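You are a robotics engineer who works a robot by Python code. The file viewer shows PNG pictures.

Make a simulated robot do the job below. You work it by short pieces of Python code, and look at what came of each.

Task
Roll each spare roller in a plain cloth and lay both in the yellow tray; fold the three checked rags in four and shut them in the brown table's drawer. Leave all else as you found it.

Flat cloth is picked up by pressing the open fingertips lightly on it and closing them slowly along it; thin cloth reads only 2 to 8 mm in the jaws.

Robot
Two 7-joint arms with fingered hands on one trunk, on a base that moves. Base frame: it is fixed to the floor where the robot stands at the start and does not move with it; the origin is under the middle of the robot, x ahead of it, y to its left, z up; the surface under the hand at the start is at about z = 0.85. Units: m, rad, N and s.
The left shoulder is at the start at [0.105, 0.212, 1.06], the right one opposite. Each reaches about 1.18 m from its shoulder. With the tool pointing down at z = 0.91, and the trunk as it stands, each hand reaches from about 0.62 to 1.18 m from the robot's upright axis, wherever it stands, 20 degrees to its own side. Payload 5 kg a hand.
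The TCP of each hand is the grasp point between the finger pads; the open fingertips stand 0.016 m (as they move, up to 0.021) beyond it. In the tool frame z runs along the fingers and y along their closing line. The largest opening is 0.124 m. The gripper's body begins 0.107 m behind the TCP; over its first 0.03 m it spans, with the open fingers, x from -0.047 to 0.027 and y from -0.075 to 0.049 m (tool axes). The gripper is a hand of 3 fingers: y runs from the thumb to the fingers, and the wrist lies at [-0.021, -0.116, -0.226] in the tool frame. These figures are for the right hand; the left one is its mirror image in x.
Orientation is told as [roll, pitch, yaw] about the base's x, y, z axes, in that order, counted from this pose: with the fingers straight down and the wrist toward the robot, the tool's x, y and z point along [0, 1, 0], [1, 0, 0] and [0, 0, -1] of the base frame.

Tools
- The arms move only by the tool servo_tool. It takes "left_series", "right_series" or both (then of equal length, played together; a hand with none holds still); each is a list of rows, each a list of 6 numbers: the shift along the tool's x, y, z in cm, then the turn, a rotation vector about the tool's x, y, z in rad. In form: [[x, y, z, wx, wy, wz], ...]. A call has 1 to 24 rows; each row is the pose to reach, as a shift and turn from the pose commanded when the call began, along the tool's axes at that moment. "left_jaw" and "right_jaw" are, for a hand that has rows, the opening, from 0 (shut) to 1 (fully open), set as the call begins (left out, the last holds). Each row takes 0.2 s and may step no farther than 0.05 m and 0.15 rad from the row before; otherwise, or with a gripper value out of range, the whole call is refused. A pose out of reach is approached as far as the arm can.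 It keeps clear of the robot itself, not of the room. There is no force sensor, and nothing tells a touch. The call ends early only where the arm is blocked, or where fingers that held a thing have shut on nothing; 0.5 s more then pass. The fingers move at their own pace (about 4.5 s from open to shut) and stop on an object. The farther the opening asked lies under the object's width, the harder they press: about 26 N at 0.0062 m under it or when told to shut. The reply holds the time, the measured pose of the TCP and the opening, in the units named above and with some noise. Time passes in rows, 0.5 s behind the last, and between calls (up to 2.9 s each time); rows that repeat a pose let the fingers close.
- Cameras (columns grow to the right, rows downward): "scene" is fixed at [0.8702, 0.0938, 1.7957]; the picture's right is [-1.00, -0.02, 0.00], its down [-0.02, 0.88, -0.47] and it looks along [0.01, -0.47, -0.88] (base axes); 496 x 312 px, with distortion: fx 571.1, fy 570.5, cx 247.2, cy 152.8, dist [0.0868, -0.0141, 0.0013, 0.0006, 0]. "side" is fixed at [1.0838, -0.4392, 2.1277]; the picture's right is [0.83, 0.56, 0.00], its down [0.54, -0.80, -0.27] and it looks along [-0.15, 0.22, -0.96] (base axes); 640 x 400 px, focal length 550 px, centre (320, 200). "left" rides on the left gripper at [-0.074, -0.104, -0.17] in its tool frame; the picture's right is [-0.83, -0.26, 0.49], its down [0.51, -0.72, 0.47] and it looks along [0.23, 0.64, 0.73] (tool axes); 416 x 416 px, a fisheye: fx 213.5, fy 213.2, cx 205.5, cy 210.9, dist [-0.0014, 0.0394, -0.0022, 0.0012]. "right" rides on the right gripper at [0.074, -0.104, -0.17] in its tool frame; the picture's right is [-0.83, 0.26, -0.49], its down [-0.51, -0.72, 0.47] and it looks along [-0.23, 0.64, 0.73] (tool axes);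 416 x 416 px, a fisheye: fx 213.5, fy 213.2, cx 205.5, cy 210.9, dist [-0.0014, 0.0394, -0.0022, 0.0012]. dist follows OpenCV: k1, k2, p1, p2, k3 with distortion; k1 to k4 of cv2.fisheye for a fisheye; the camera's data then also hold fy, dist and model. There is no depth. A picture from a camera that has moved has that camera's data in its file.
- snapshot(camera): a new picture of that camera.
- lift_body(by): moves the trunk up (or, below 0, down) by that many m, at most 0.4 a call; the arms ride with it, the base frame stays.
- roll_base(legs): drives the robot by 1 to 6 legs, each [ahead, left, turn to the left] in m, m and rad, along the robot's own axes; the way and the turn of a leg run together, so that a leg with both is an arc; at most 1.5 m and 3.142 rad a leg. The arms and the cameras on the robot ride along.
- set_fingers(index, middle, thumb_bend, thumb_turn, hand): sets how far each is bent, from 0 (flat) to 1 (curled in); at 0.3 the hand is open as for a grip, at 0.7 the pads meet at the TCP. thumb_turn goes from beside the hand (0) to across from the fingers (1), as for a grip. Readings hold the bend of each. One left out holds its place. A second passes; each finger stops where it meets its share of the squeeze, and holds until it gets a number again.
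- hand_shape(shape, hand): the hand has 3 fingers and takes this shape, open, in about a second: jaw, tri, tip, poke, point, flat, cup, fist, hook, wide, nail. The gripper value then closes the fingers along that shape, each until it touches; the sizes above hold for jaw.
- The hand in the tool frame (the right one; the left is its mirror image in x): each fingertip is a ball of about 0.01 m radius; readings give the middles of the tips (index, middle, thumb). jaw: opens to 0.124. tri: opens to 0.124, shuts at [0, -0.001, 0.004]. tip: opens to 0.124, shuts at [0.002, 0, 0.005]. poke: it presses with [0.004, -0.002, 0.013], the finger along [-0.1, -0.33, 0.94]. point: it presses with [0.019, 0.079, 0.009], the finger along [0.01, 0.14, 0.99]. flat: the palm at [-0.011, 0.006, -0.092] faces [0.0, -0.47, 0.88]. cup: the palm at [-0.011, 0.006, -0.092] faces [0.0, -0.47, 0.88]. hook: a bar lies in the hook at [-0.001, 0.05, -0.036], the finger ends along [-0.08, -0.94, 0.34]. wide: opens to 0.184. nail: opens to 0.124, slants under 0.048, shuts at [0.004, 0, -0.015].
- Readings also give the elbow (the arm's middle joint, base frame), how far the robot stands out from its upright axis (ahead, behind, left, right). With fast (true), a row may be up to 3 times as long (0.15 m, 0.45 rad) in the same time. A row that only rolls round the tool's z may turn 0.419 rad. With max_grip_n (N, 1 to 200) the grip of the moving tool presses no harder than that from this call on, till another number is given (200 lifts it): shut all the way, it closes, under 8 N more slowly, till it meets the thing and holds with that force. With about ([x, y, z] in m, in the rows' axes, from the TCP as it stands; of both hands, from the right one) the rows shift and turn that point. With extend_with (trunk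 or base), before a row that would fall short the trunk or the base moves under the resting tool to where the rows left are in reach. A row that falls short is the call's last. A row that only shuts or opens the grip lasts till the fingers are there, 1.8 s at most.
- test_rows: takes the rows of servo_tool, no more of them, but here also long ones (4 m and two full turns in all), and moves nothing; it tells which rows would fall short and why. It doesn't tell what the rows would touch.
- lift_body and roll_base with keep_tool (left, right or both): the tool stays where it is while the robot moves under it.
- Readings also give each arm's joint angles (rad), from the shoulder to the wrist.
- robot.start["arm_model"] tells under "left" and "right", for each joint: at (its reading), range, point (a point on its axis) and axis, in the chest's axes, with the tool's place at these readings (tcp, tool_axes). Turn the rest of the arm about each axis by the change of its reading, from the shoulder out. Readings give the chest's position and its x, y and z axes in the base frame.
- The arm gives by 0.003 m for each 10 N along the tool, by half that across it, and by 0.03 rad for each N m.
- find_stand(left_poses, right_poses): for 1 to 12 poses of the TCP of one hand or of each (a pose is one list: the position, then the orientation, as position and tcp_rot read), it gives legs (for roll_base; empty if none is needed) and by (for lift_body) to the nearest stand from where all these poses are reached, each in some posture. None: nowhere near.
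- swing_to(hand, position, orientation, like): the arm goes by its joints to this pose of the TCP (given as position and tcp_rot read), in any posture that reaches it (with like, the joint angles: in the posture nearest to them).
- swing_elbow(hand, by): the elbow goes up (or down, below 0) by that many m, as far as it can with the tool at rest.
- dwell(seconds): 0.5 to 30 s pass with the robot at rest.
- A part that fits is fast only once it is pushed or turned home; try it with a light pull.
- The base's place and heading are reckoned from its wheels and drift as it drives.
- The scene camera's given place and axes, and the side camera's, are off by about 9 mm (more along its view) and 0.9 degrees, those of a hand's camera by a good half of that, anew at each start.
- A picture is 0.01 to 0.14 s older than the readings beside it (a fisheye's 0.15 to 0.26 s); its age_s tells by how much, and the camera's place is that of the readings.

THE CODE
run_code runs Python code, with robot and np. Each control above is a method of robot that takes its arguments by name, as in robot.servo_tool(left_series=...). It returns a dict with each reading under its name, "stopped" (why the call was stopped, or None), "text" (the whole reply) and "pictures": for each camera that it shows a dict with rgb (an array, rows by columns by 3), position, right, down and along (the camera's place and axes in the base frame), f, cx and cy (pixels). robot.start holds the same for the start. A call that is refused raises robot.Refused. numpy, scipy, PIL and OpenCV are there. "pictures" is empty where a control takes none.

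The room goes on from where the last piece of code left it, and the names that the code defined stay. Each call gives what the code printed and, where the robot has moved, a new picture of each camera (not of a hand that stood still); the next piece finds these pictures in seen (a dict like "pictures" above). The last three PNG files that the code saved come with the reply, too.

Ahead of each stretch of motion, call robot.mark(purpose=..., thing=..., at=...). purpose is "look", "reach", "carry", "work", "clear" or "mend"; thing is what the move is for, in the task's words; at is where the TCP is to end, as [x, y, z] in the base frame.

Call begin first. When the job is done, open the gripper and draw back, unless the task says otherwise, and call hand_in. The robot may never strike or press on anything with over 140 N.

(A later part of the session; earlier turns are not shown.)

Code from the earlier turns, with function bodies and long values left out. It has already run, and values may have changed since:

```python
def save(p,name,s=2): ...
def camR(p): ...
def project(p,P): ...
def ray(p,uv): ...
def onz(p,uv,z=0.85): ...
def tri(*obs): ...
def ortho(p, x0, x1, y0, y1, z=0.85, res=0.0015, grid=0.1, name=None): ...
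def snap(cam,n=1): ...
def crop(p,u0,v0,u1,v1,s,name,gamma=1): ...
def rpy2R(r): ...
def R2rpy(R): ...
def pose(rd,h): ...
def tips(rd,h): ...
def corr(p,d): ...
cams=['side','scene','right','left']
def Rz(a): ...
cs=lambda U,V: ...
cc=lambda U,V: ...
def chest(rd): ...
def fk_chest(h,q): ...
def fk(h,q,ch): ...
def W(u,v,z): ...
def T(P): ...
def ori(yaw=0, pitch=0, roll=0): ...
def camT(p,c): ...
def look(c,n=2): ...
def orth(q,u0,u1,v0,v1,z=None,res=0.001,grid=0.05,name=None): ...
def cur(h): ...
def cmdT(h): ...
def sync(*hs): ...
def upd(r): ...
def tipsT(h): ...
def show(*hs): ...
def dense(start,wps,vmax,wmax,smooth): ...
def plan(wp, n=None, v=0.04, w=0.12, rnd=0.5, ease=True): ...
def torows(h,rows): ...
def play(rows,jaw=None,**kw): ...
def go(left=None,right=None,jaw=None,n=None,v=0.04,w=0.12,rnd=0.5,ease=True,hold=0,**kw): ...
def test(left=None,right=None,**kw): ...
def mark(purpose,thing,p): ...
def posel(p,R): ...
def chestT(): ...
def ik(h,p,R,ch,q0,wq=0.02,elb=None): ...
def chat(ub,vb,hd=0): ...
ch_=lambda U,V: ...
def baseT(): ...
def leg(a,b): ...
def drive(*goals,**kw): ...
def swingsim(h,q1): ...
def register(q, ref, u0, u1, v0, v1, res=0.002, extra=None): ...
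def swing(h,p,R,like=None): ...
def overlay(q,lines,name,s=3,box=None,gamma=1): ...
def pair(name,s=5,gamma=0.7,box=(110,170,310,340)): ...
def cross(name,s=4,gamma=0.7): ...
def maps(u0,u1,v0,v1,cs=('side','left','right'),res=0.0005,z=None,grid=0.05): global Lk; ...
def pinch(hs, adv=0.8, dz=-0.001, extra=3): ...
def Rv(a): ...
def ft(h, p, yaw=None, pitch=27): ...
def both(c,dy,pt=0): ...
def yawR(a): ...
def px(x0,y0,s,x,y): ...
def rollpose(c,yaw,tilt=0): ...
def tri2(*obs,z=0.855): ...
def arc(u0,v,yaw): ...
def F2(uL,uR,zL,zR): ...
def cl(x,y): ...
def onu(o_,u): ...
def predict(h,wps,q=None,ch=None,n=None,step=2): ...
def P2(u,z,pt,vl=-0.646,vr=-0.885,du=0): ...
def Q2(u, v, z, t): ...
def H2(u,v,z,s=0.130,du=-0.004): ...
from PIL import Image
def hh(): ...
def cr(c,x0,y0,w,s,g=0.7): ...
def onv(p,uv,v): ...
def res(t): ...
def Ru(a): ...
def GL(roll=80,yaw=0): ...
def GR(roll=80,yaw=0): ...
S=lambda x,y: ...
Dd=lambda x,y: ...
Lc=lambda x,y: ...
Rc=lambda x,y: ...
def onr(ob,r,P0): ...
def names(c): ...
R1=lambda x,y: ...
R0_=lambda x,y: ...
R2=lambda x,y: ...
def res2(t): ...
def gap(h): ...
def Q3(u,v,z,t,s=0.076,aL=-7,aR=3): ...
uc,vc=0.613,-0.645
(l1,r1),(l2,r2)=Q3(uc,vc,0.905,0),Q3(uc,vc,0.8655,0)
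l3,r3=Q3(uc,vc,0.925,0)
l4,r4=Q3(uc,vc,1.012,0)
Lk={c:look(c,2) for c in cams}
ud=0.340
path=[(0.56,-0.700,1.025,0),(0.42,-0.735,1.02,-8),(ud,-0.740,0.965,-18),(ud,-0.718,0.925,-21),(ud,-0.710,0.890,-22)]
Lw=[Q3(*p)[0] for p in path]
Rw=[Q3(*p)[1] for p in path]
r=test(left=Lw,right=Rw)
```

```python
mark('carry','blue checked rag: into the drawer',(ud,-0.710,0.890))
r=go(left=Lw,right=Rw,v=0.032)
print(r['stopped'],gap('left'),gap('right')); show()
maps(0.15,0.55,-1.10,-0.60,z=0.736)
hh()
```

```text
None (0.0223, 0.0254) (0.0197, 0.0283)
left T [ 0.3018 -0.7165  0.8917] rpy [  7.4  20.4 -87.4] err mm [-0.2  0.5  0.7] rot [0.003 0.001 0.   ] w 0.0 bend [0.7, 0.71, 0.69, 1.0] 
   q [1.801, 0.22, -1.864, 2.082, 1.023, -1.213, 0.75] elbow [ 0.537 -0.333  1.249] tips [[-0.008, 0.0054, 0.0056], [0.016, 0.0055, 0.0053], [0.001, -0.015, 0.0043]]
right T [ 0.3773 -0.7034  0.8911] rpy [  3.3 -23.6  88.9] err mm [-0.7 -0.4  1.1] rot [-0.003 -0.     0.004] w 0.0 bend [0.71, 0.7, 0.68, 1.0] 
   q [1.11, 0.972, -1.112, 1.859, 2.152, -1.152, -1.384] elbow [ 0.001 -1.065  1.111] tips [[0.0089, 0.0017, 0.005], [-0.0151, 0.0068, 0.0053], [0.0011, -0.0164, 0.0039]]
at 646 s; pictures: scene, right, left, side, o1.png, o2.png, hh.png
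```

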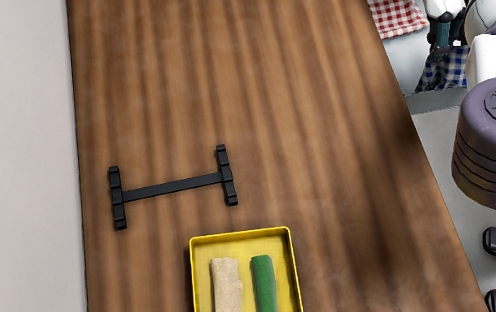

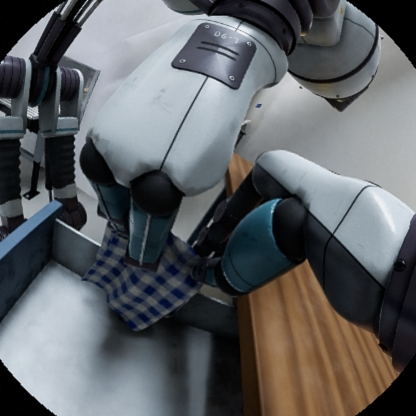

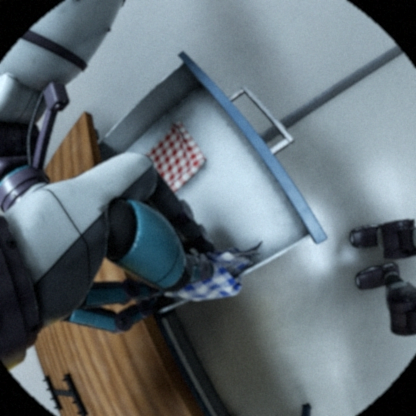

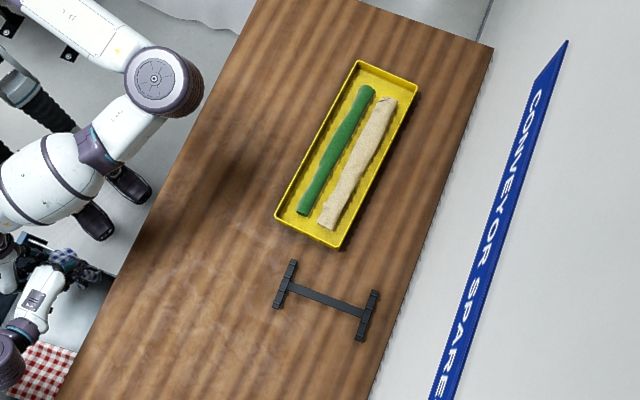

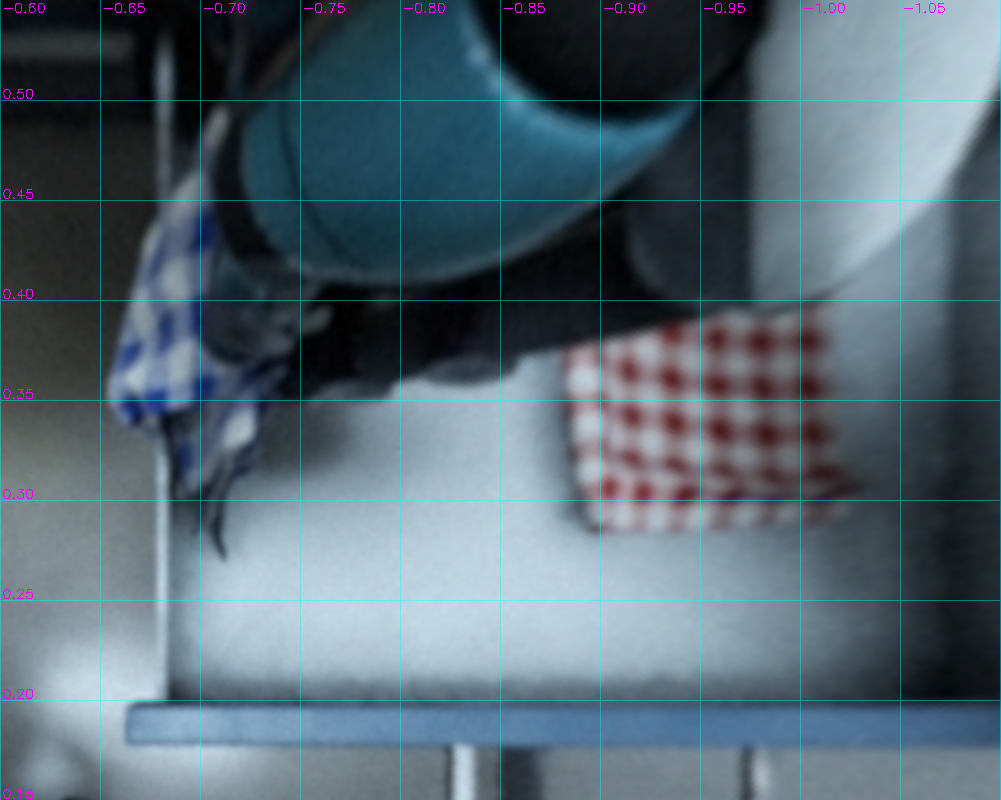

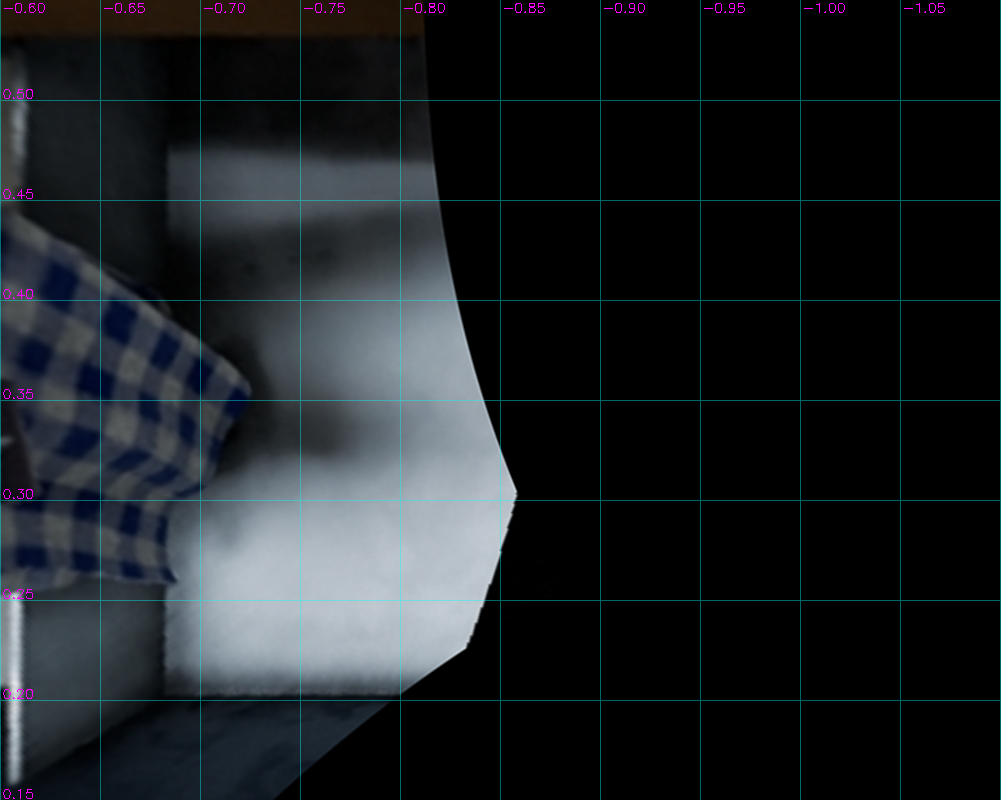

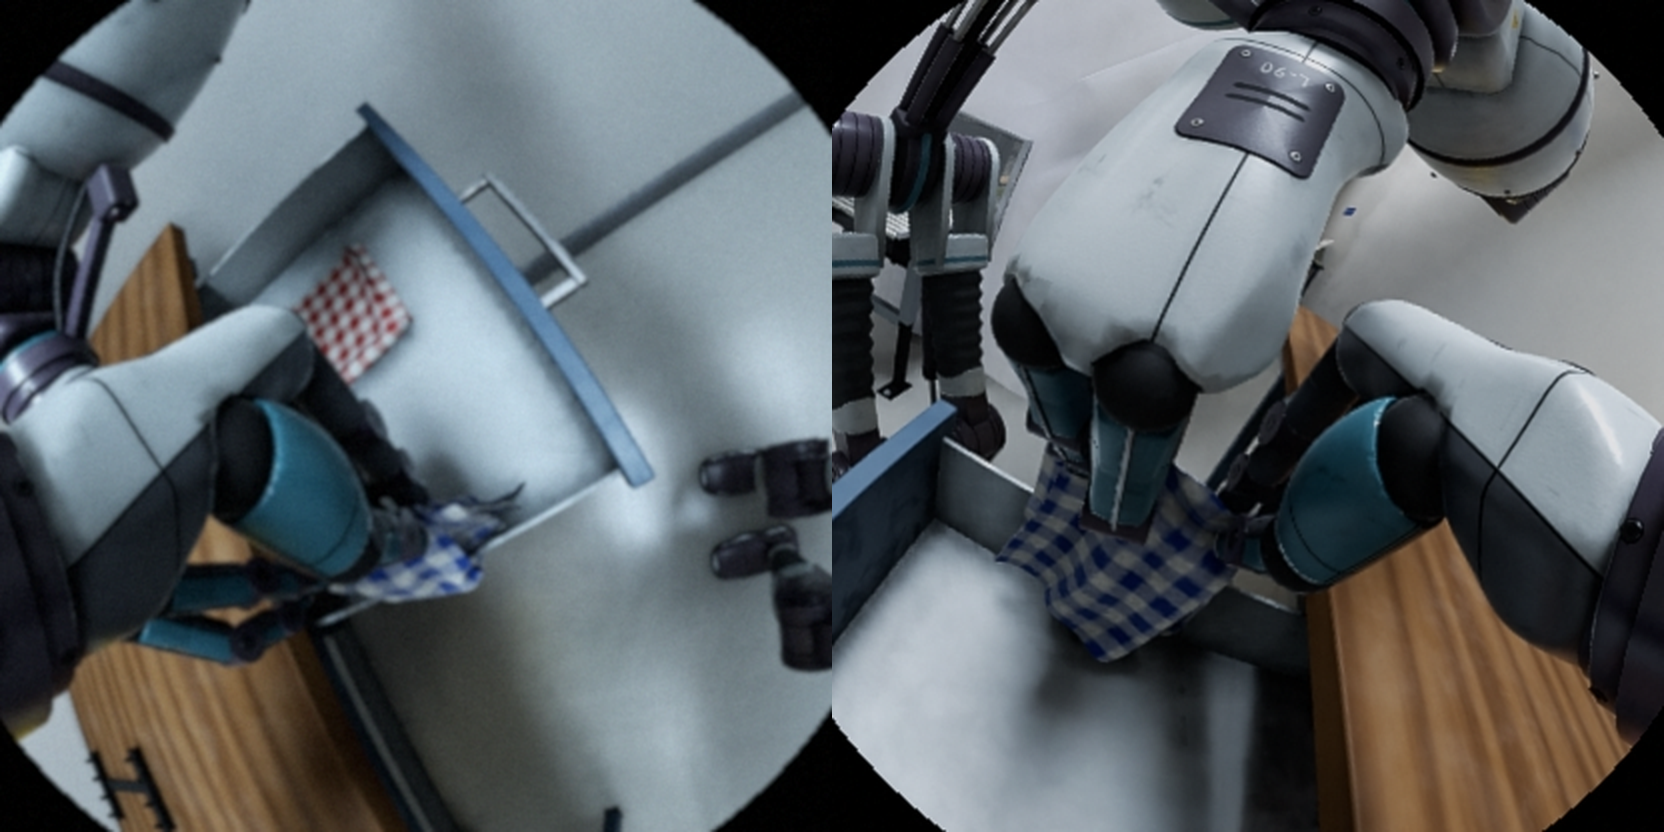

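```python
a=cr('left',150,210,130,7,0.7); b=cr('right',60,200,160,6,0.55)
o=Image.new('RGB',(a.width+b.width,max(a.height,b.height))); o.paste(a,(0,0)); o.paste(b,(a.width,0)); o.save('a.png')
crop(Lk['scene'],380,10,490,130,8,'sc.png',0.6)
crop(Lk['side'],20,220,130,330,8,'sd.png',0.6)
for c in ('left','right'): print(c,{k:Lk[c][k] for k in Lk[c] if k in('position','pos','o')})
```

```text
left {'position': array([ 0.2019, -0.6797,  1.0759])}
right {'position': array([ 0.3111, -0.8629,  1.0109])}
at 646 s; pictures: a.png, sc.png, sd.png
```

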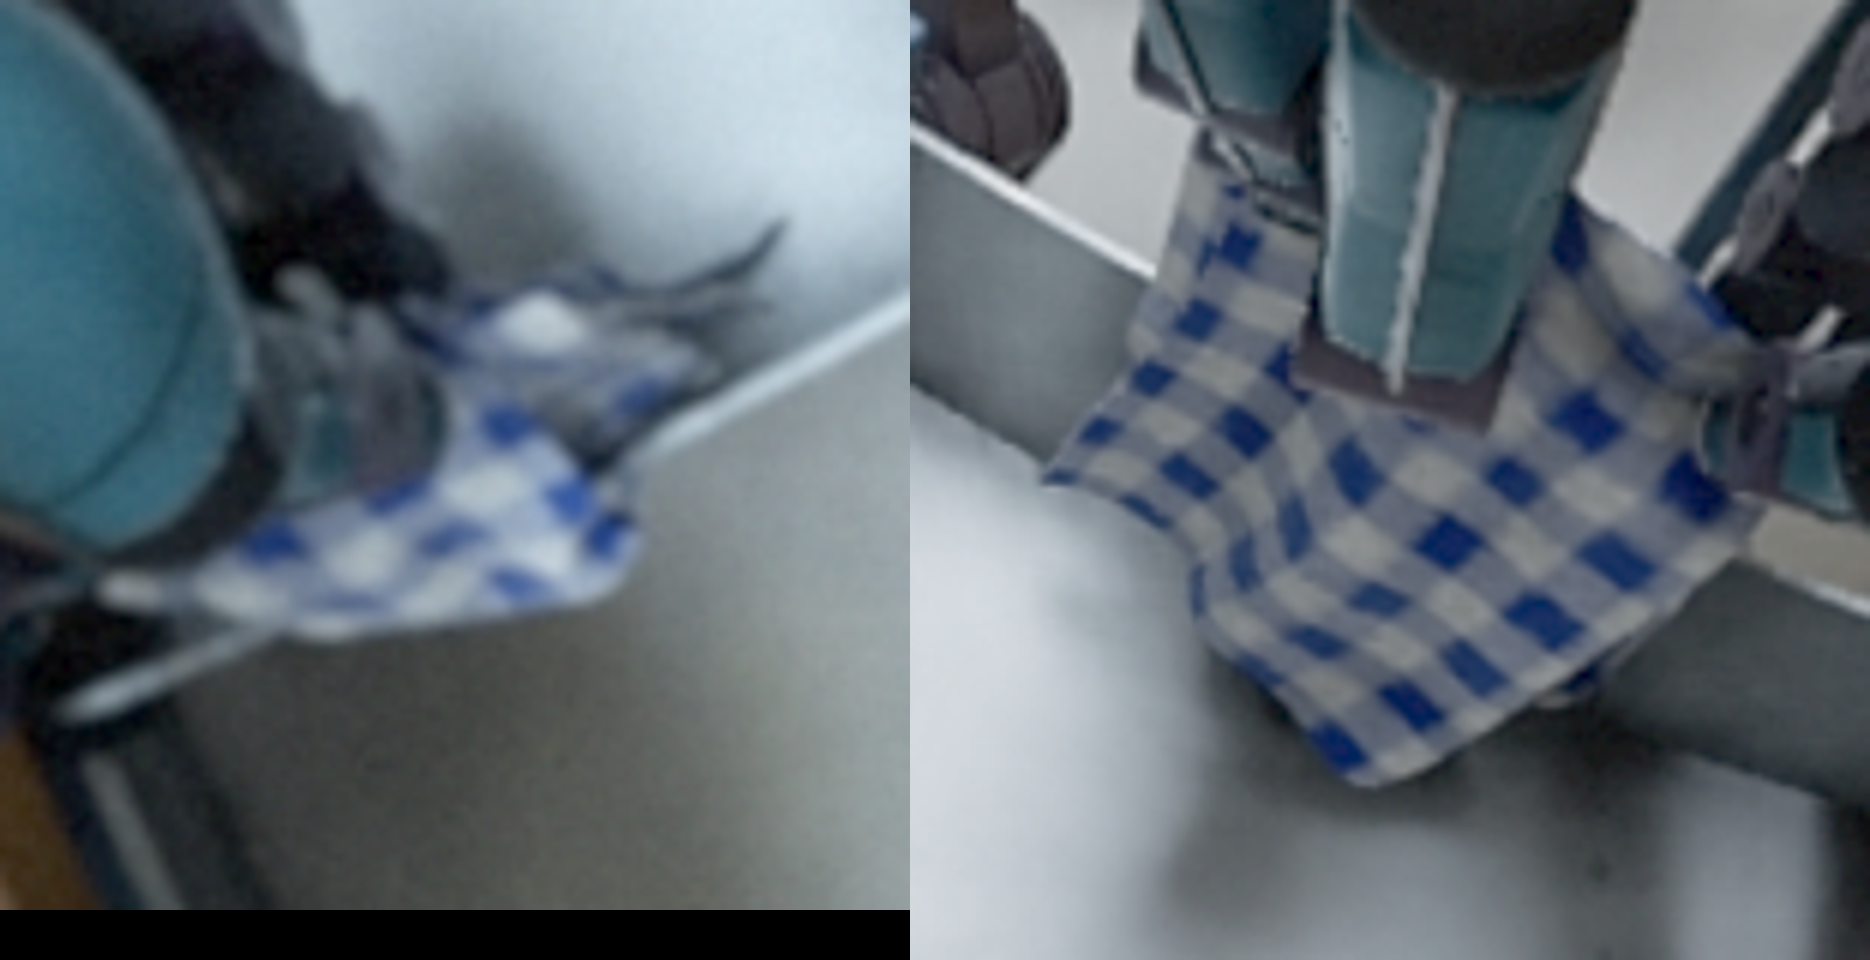

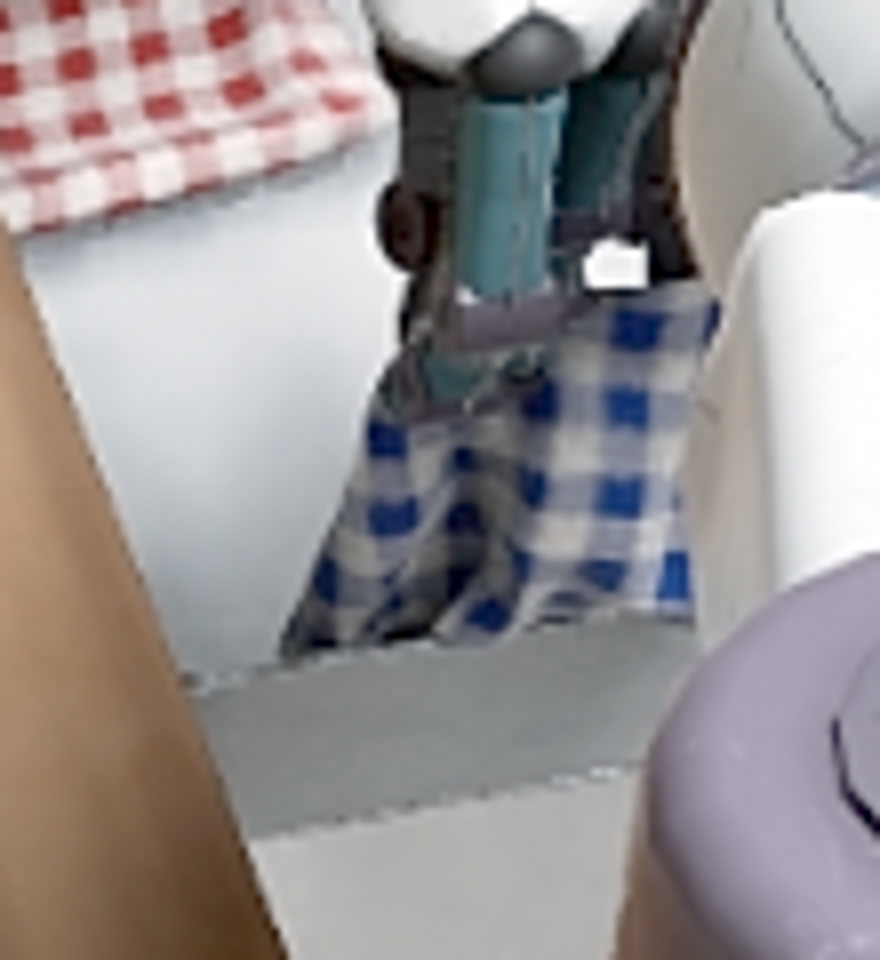

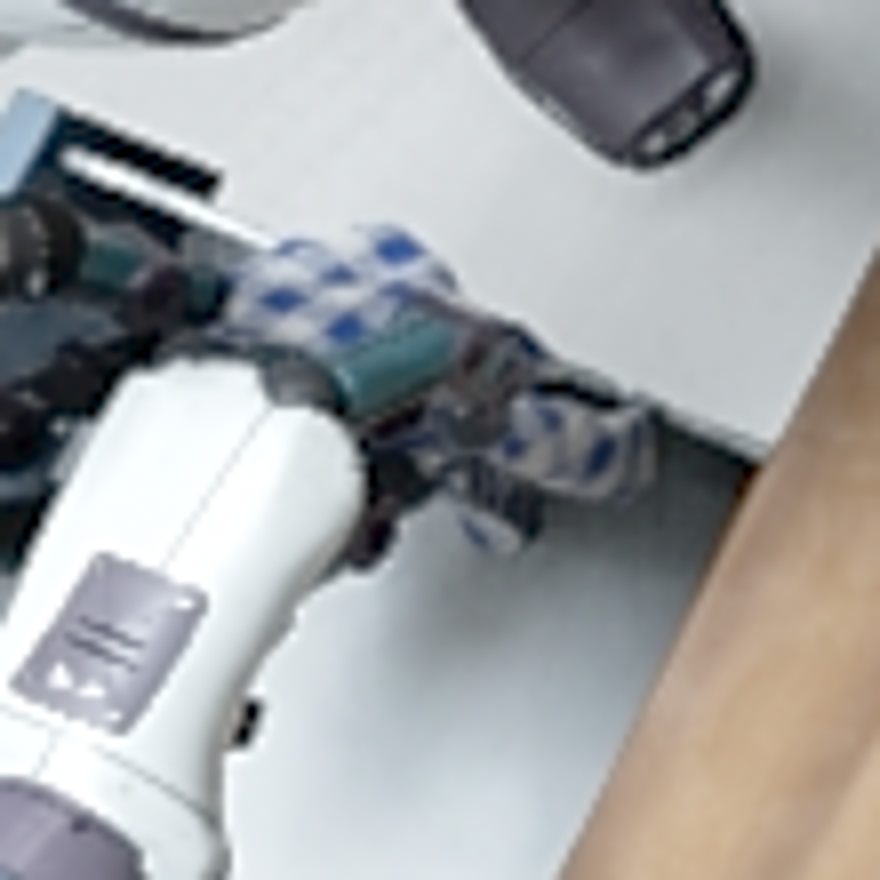

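```python
l5,r5=Q3(ud,-0.745,0.889,-22)
mark('carry','blue checked rag: into the drawer',(ud,-0.745,0.889))
r=go(left=[l5],right=[r5],v=0.02)
print(r['stopped'],gap('left'),gap('right'))
maps(0.15,0.55,-1.0,-0.60,z=0.736,cs=('left',))
a=cr('left',150,210,130,7,0.7); b=cr('right',60,200,160,6,0.55)
o=Image.new('RGB',(a.width+b.width,max(a.height,b.height))); o.paste(a,(0,0)); o.paste(b,(a.width,0)); o.save('a.png')
crop(Lk['scene'],380,10,490,130,8,'sc.png',0.6)
```

```text
None (0.0223, 0.0254) (0.0197, 0.0283)
at 648 s; pictures: scene, right, left, side, o0.png, a.png, sc.png
```

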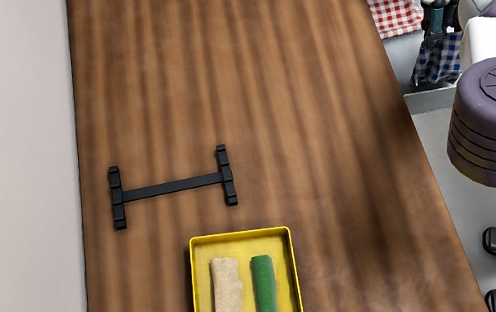

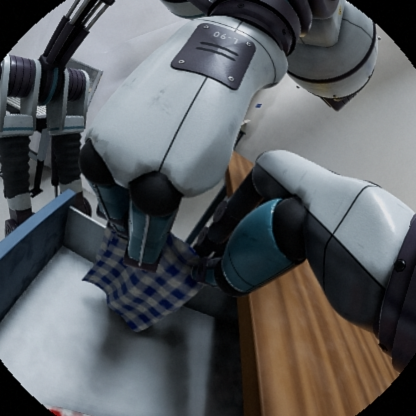

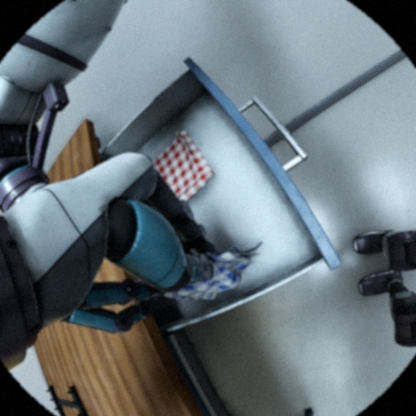

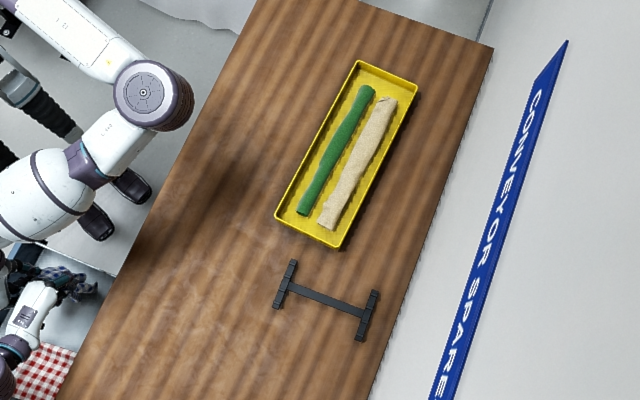

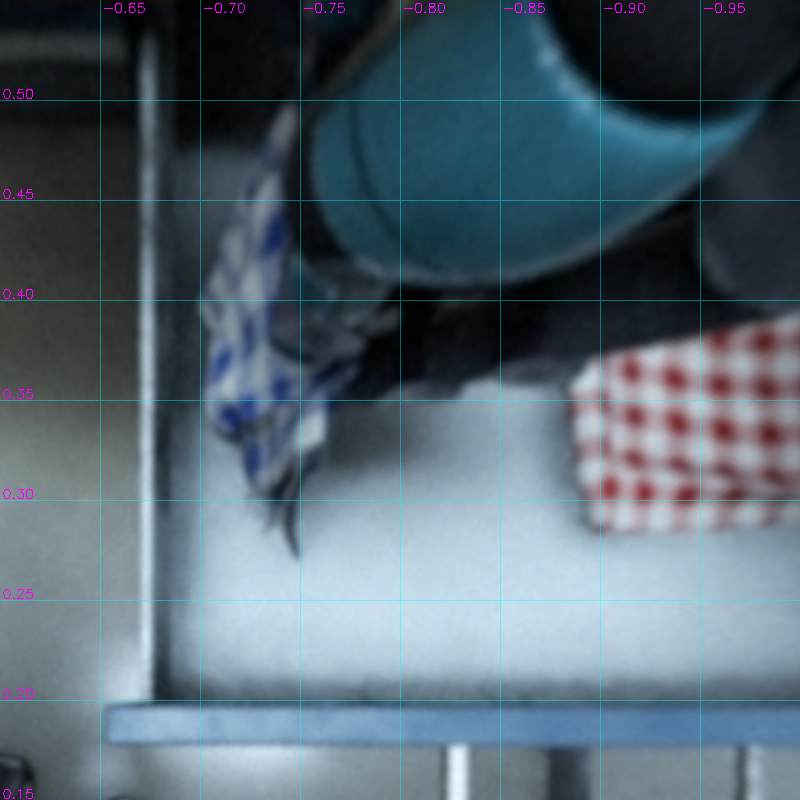

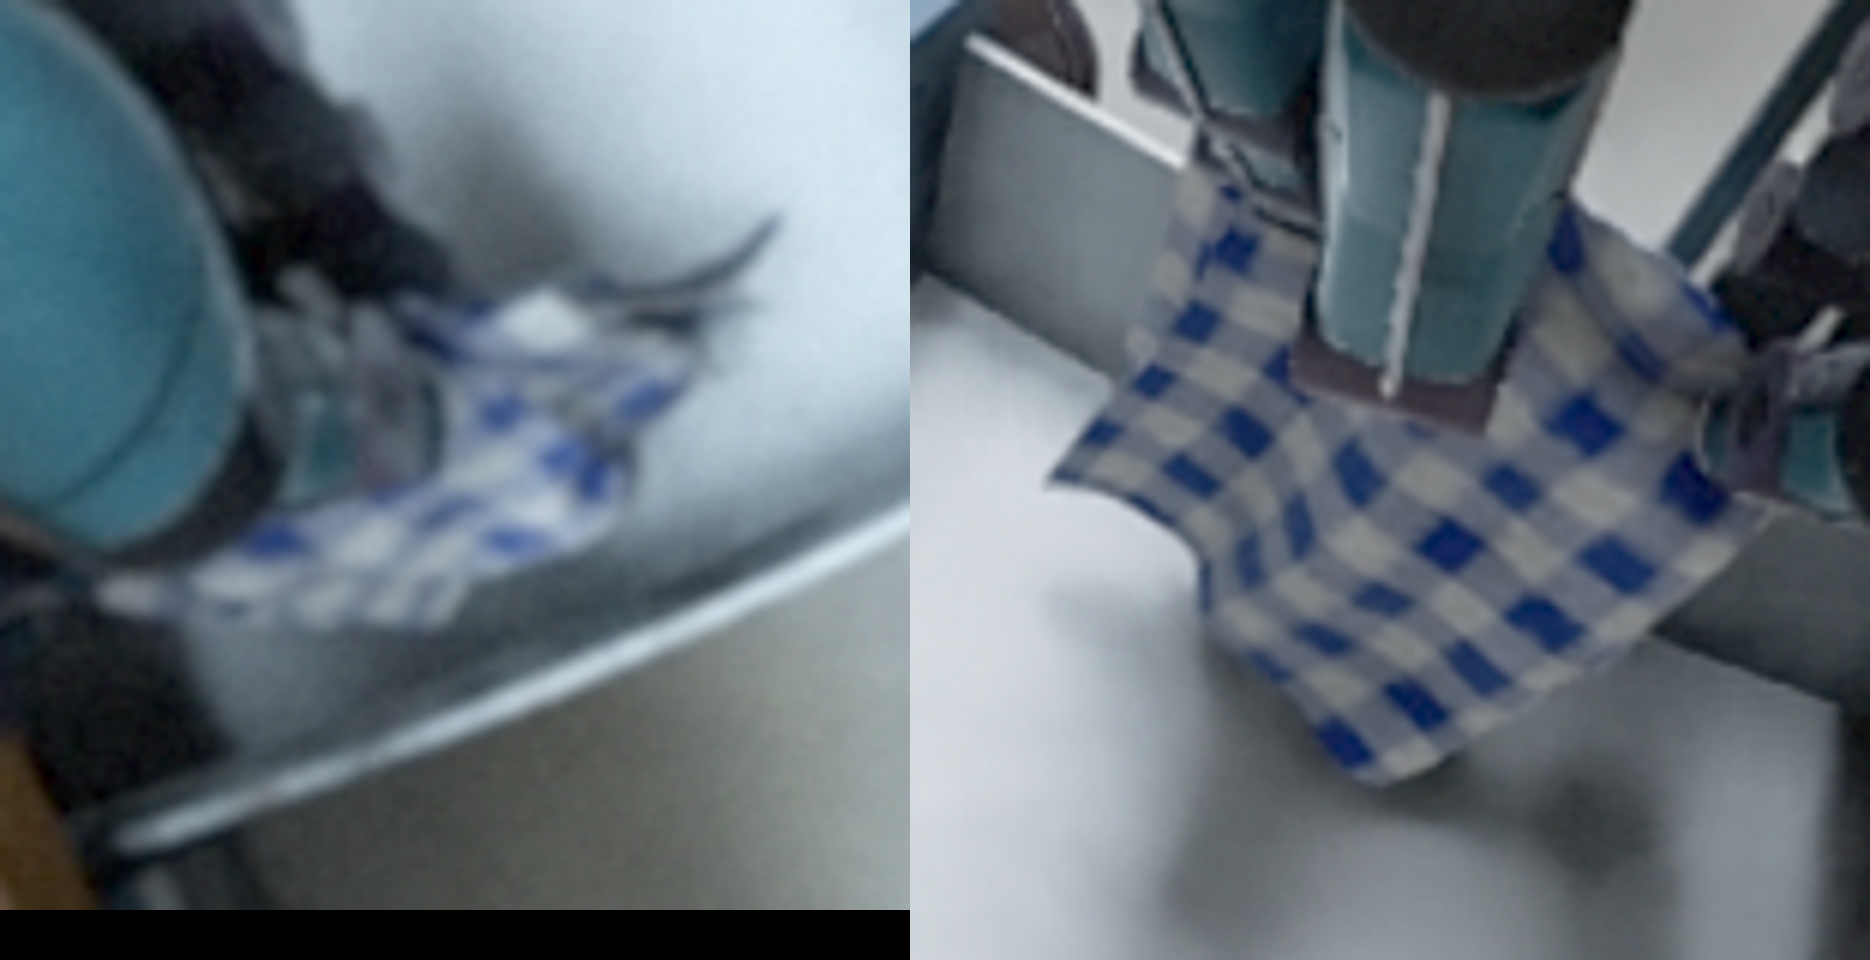

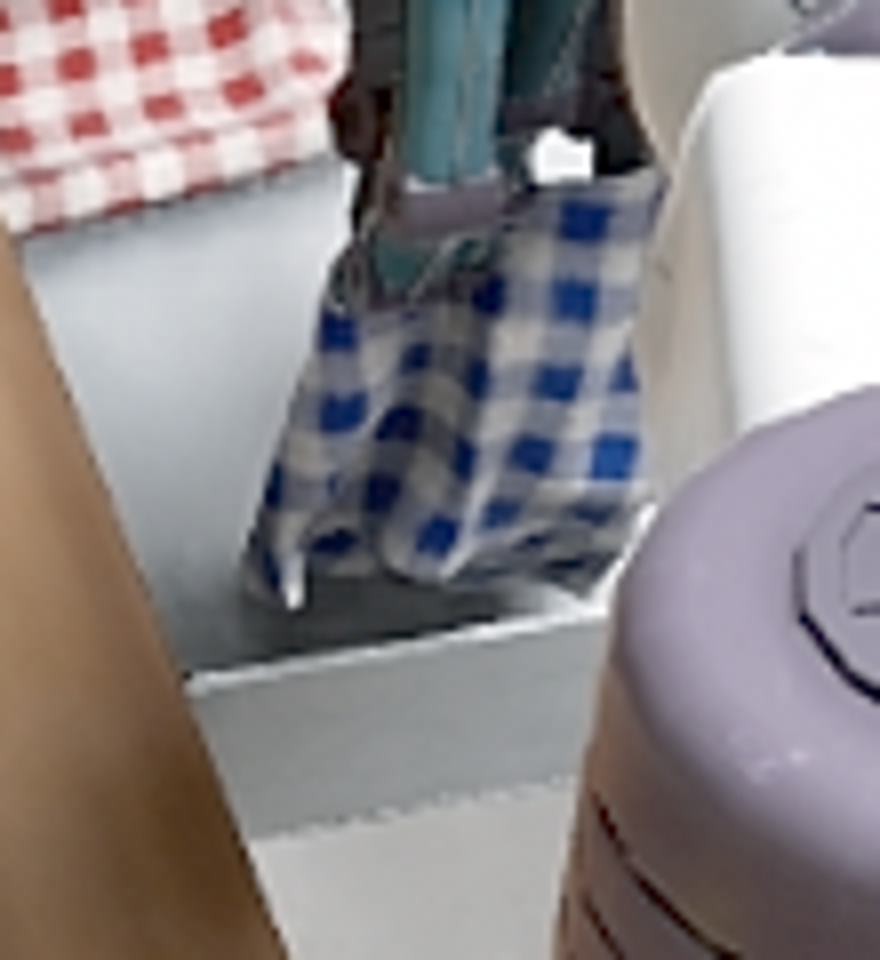

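```python
path=[(ud,-0.727,0.879,-22),(ud,-0.724,0.868,-22),(ud,-0.752,0.852,-22),(ud,-0.785,0.830,-23)]
Lw=[Q3(*p)[0] for p in path]; Rw=[Q3(*p)[1] for p in path]
mark('work','blue checked rag: lay the second fold in the drawer',(ud,-0.785,0.830))
r=go(left=Lw,right=Rw,v=0.013)
print(r['stopped'],gap('left'),gap('right'))
maps(0.15,0.55,-1.0,-0.60,z=0.738,cs=('left',))
a=cr('left',150,210,130,7,0.7); b=cr('right',60,200,160,6,0.55)
o=Image.new('RGB',(a.width+b.width,max(a.height,b.height))); o.paste(a,(0,0)); o.paste(b,(a.width,0)); o.save('a.png')
crop(Lk['scene'],380,10,490,130,8,'sc.png',0.6)
```

```text
None (0.0223, 0.0241) (0.0197, 0.0283)
at 651 s; pictures: scene, right, left, side, o0.png, a.png, sc.png
```

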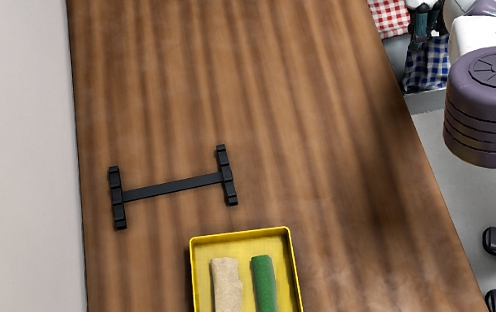

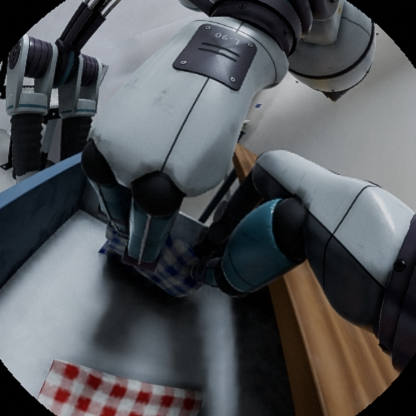

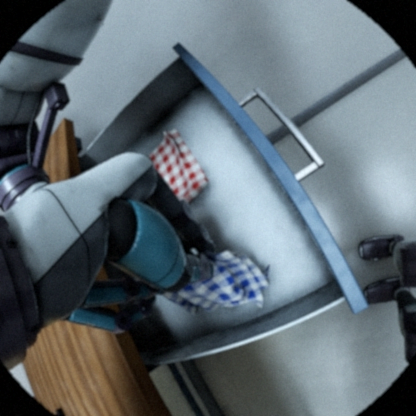

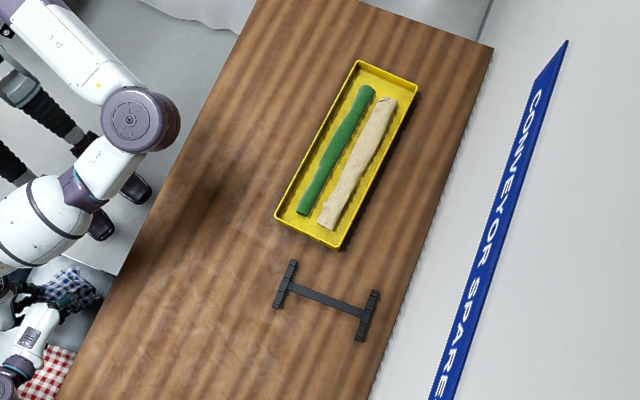

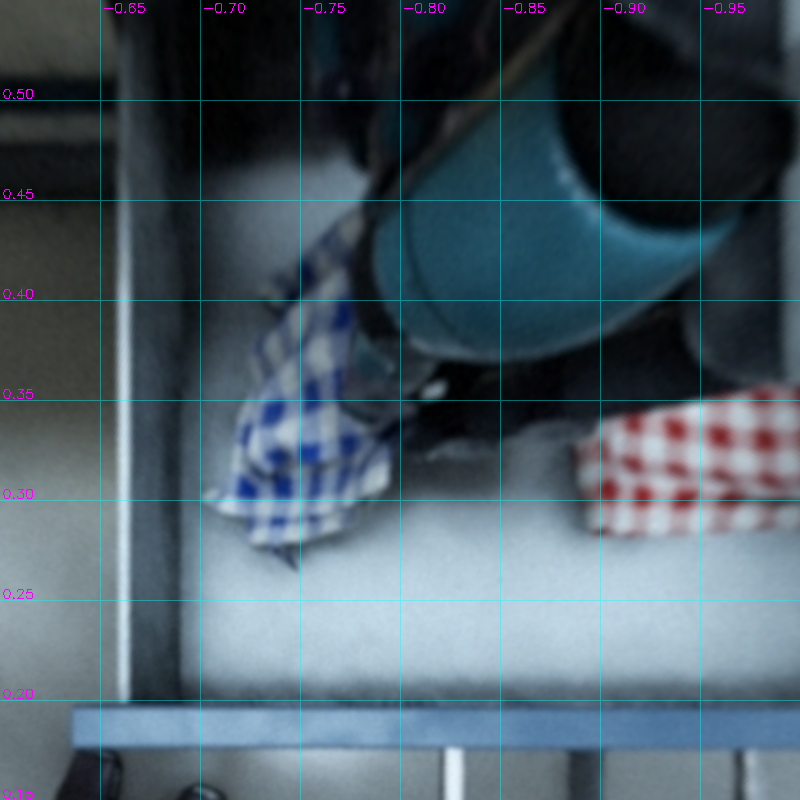

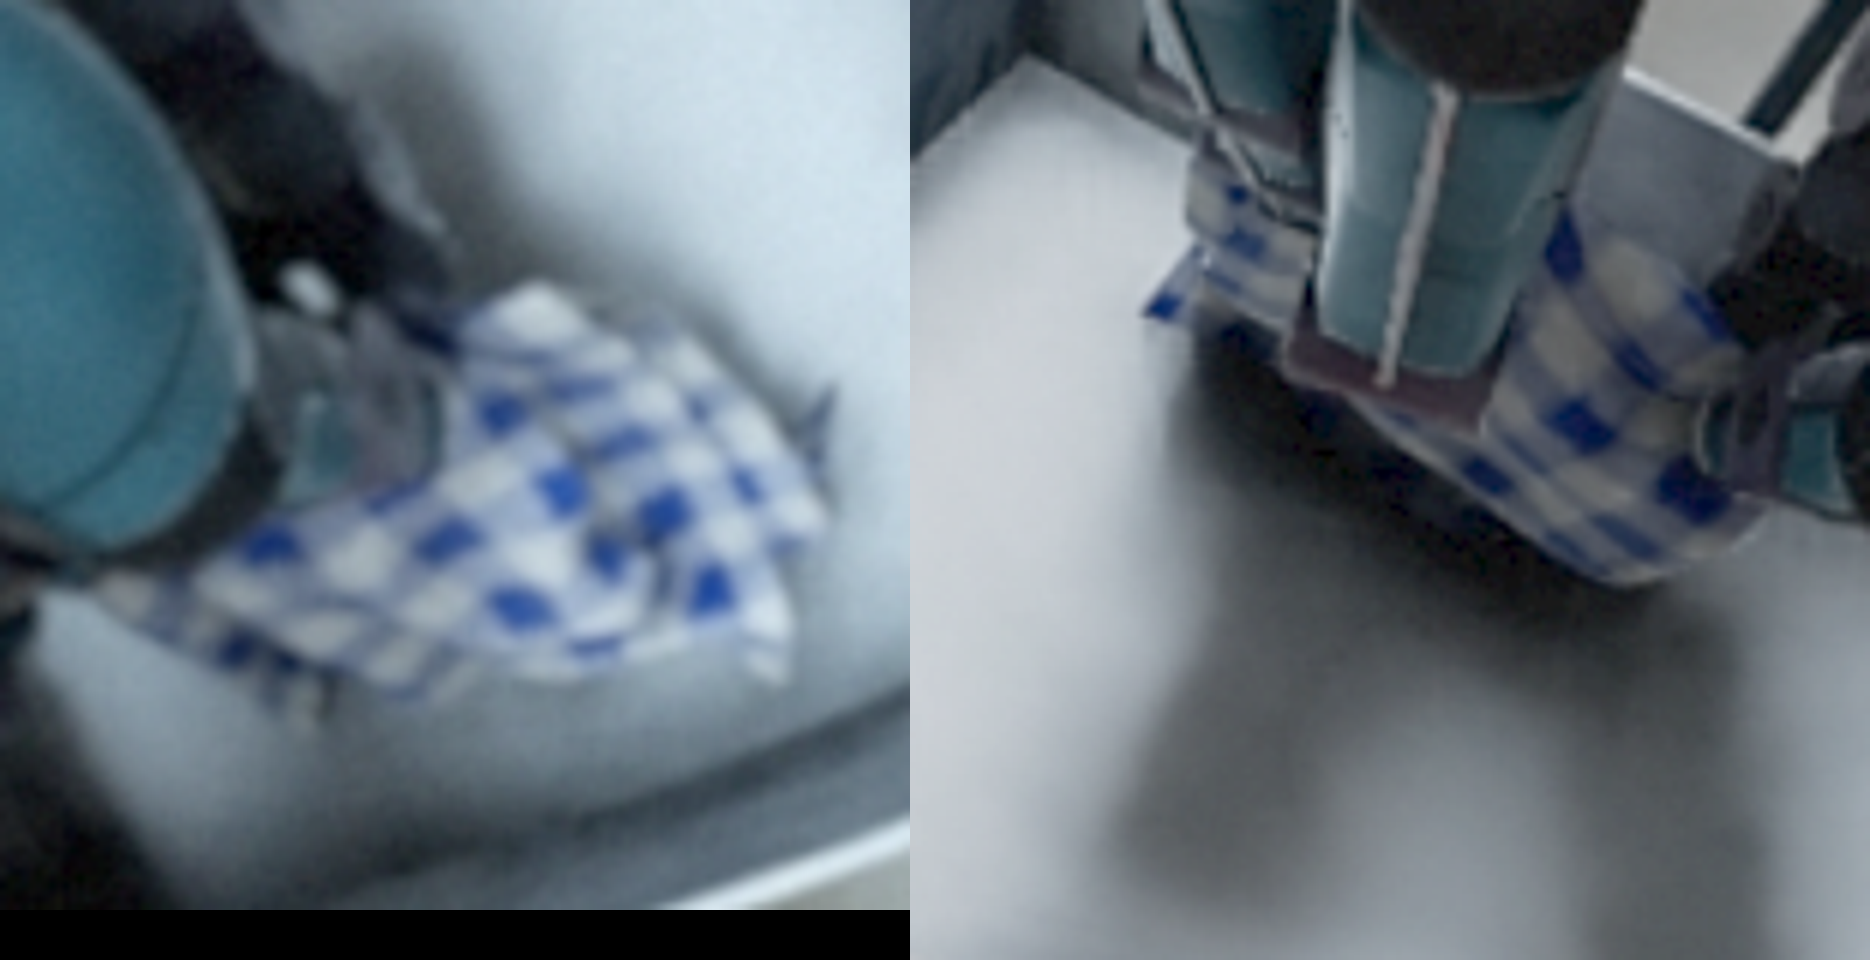

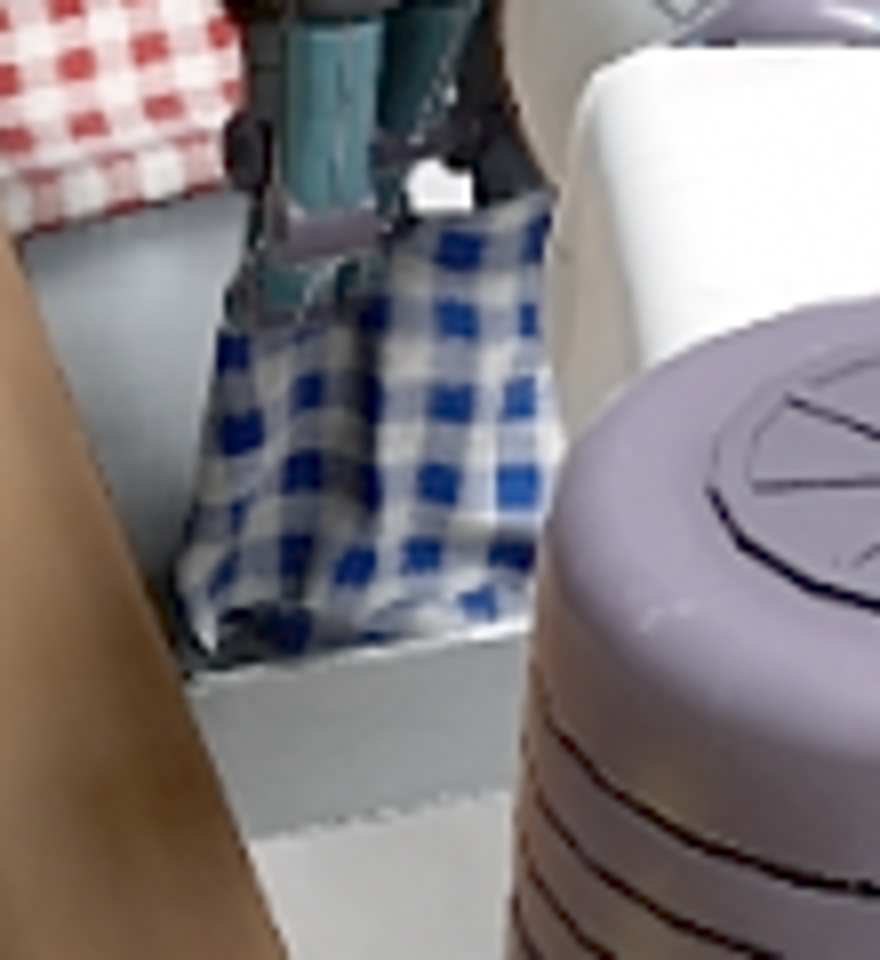

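```python
path=[(ud,-0.825,0.806,-23),(ud,-0.853,0.784,-24),(ud,-0.868,0.771,-24)]
Lw=[Q3(*p)[0] for p in path]; Rw=[Q3(*p)[1] for p in path]
predict('right',Rw,step=3)
mark('work','blue checked rag: lay the second fold in the drawer',(ud,-0.868,0.771))
r=go(left=Lw,right=Rw,v=0.015)
print(r['stopped'],gap('left'),gap('right'))
maps(0.15,0.55,-1.05,-0.65,z=0.740,cs=('left',))
a=cr('left',150,210,150,6,0.7); b=cr('right',60,200,160,6,0.55)
o=Image.new('RGB',(a.width+b.width,max(a.height,b.height))); o.paste(a,(0,0)); o.paste(b,(a.width,0)); o.save('a.png')
crop(Lk['side'],0,250,130,380,7,'sd.png',0.7)
```

```text
[ 0.378 -0.788  0.824] elbow [-0.013 -1.061  1.097] q [ 1.04  0.98 -1.08  1.63  2.22 -1.27 -1.62] err 0.0000
   [ 0.378 -0.854  0.777] elbow [-0.007 -1.054  1.085] q [ 1.02  0.95 -1.07  1.42  2.25 -1.39 -1.79] err 0.0000
   [ 0.378 -0.861  0.771] elbow [-0.006 -1.053  1.083] q [ 1.02  0.94 -1.07  1.4   2.25 -1.4  -1.8 ] err 0.0000
None (0.0223, 0.0241) (0.0197, 0.0283)
at 653 s; pictures: scene, right, left, side, o0.png, a.png, sd.png
```

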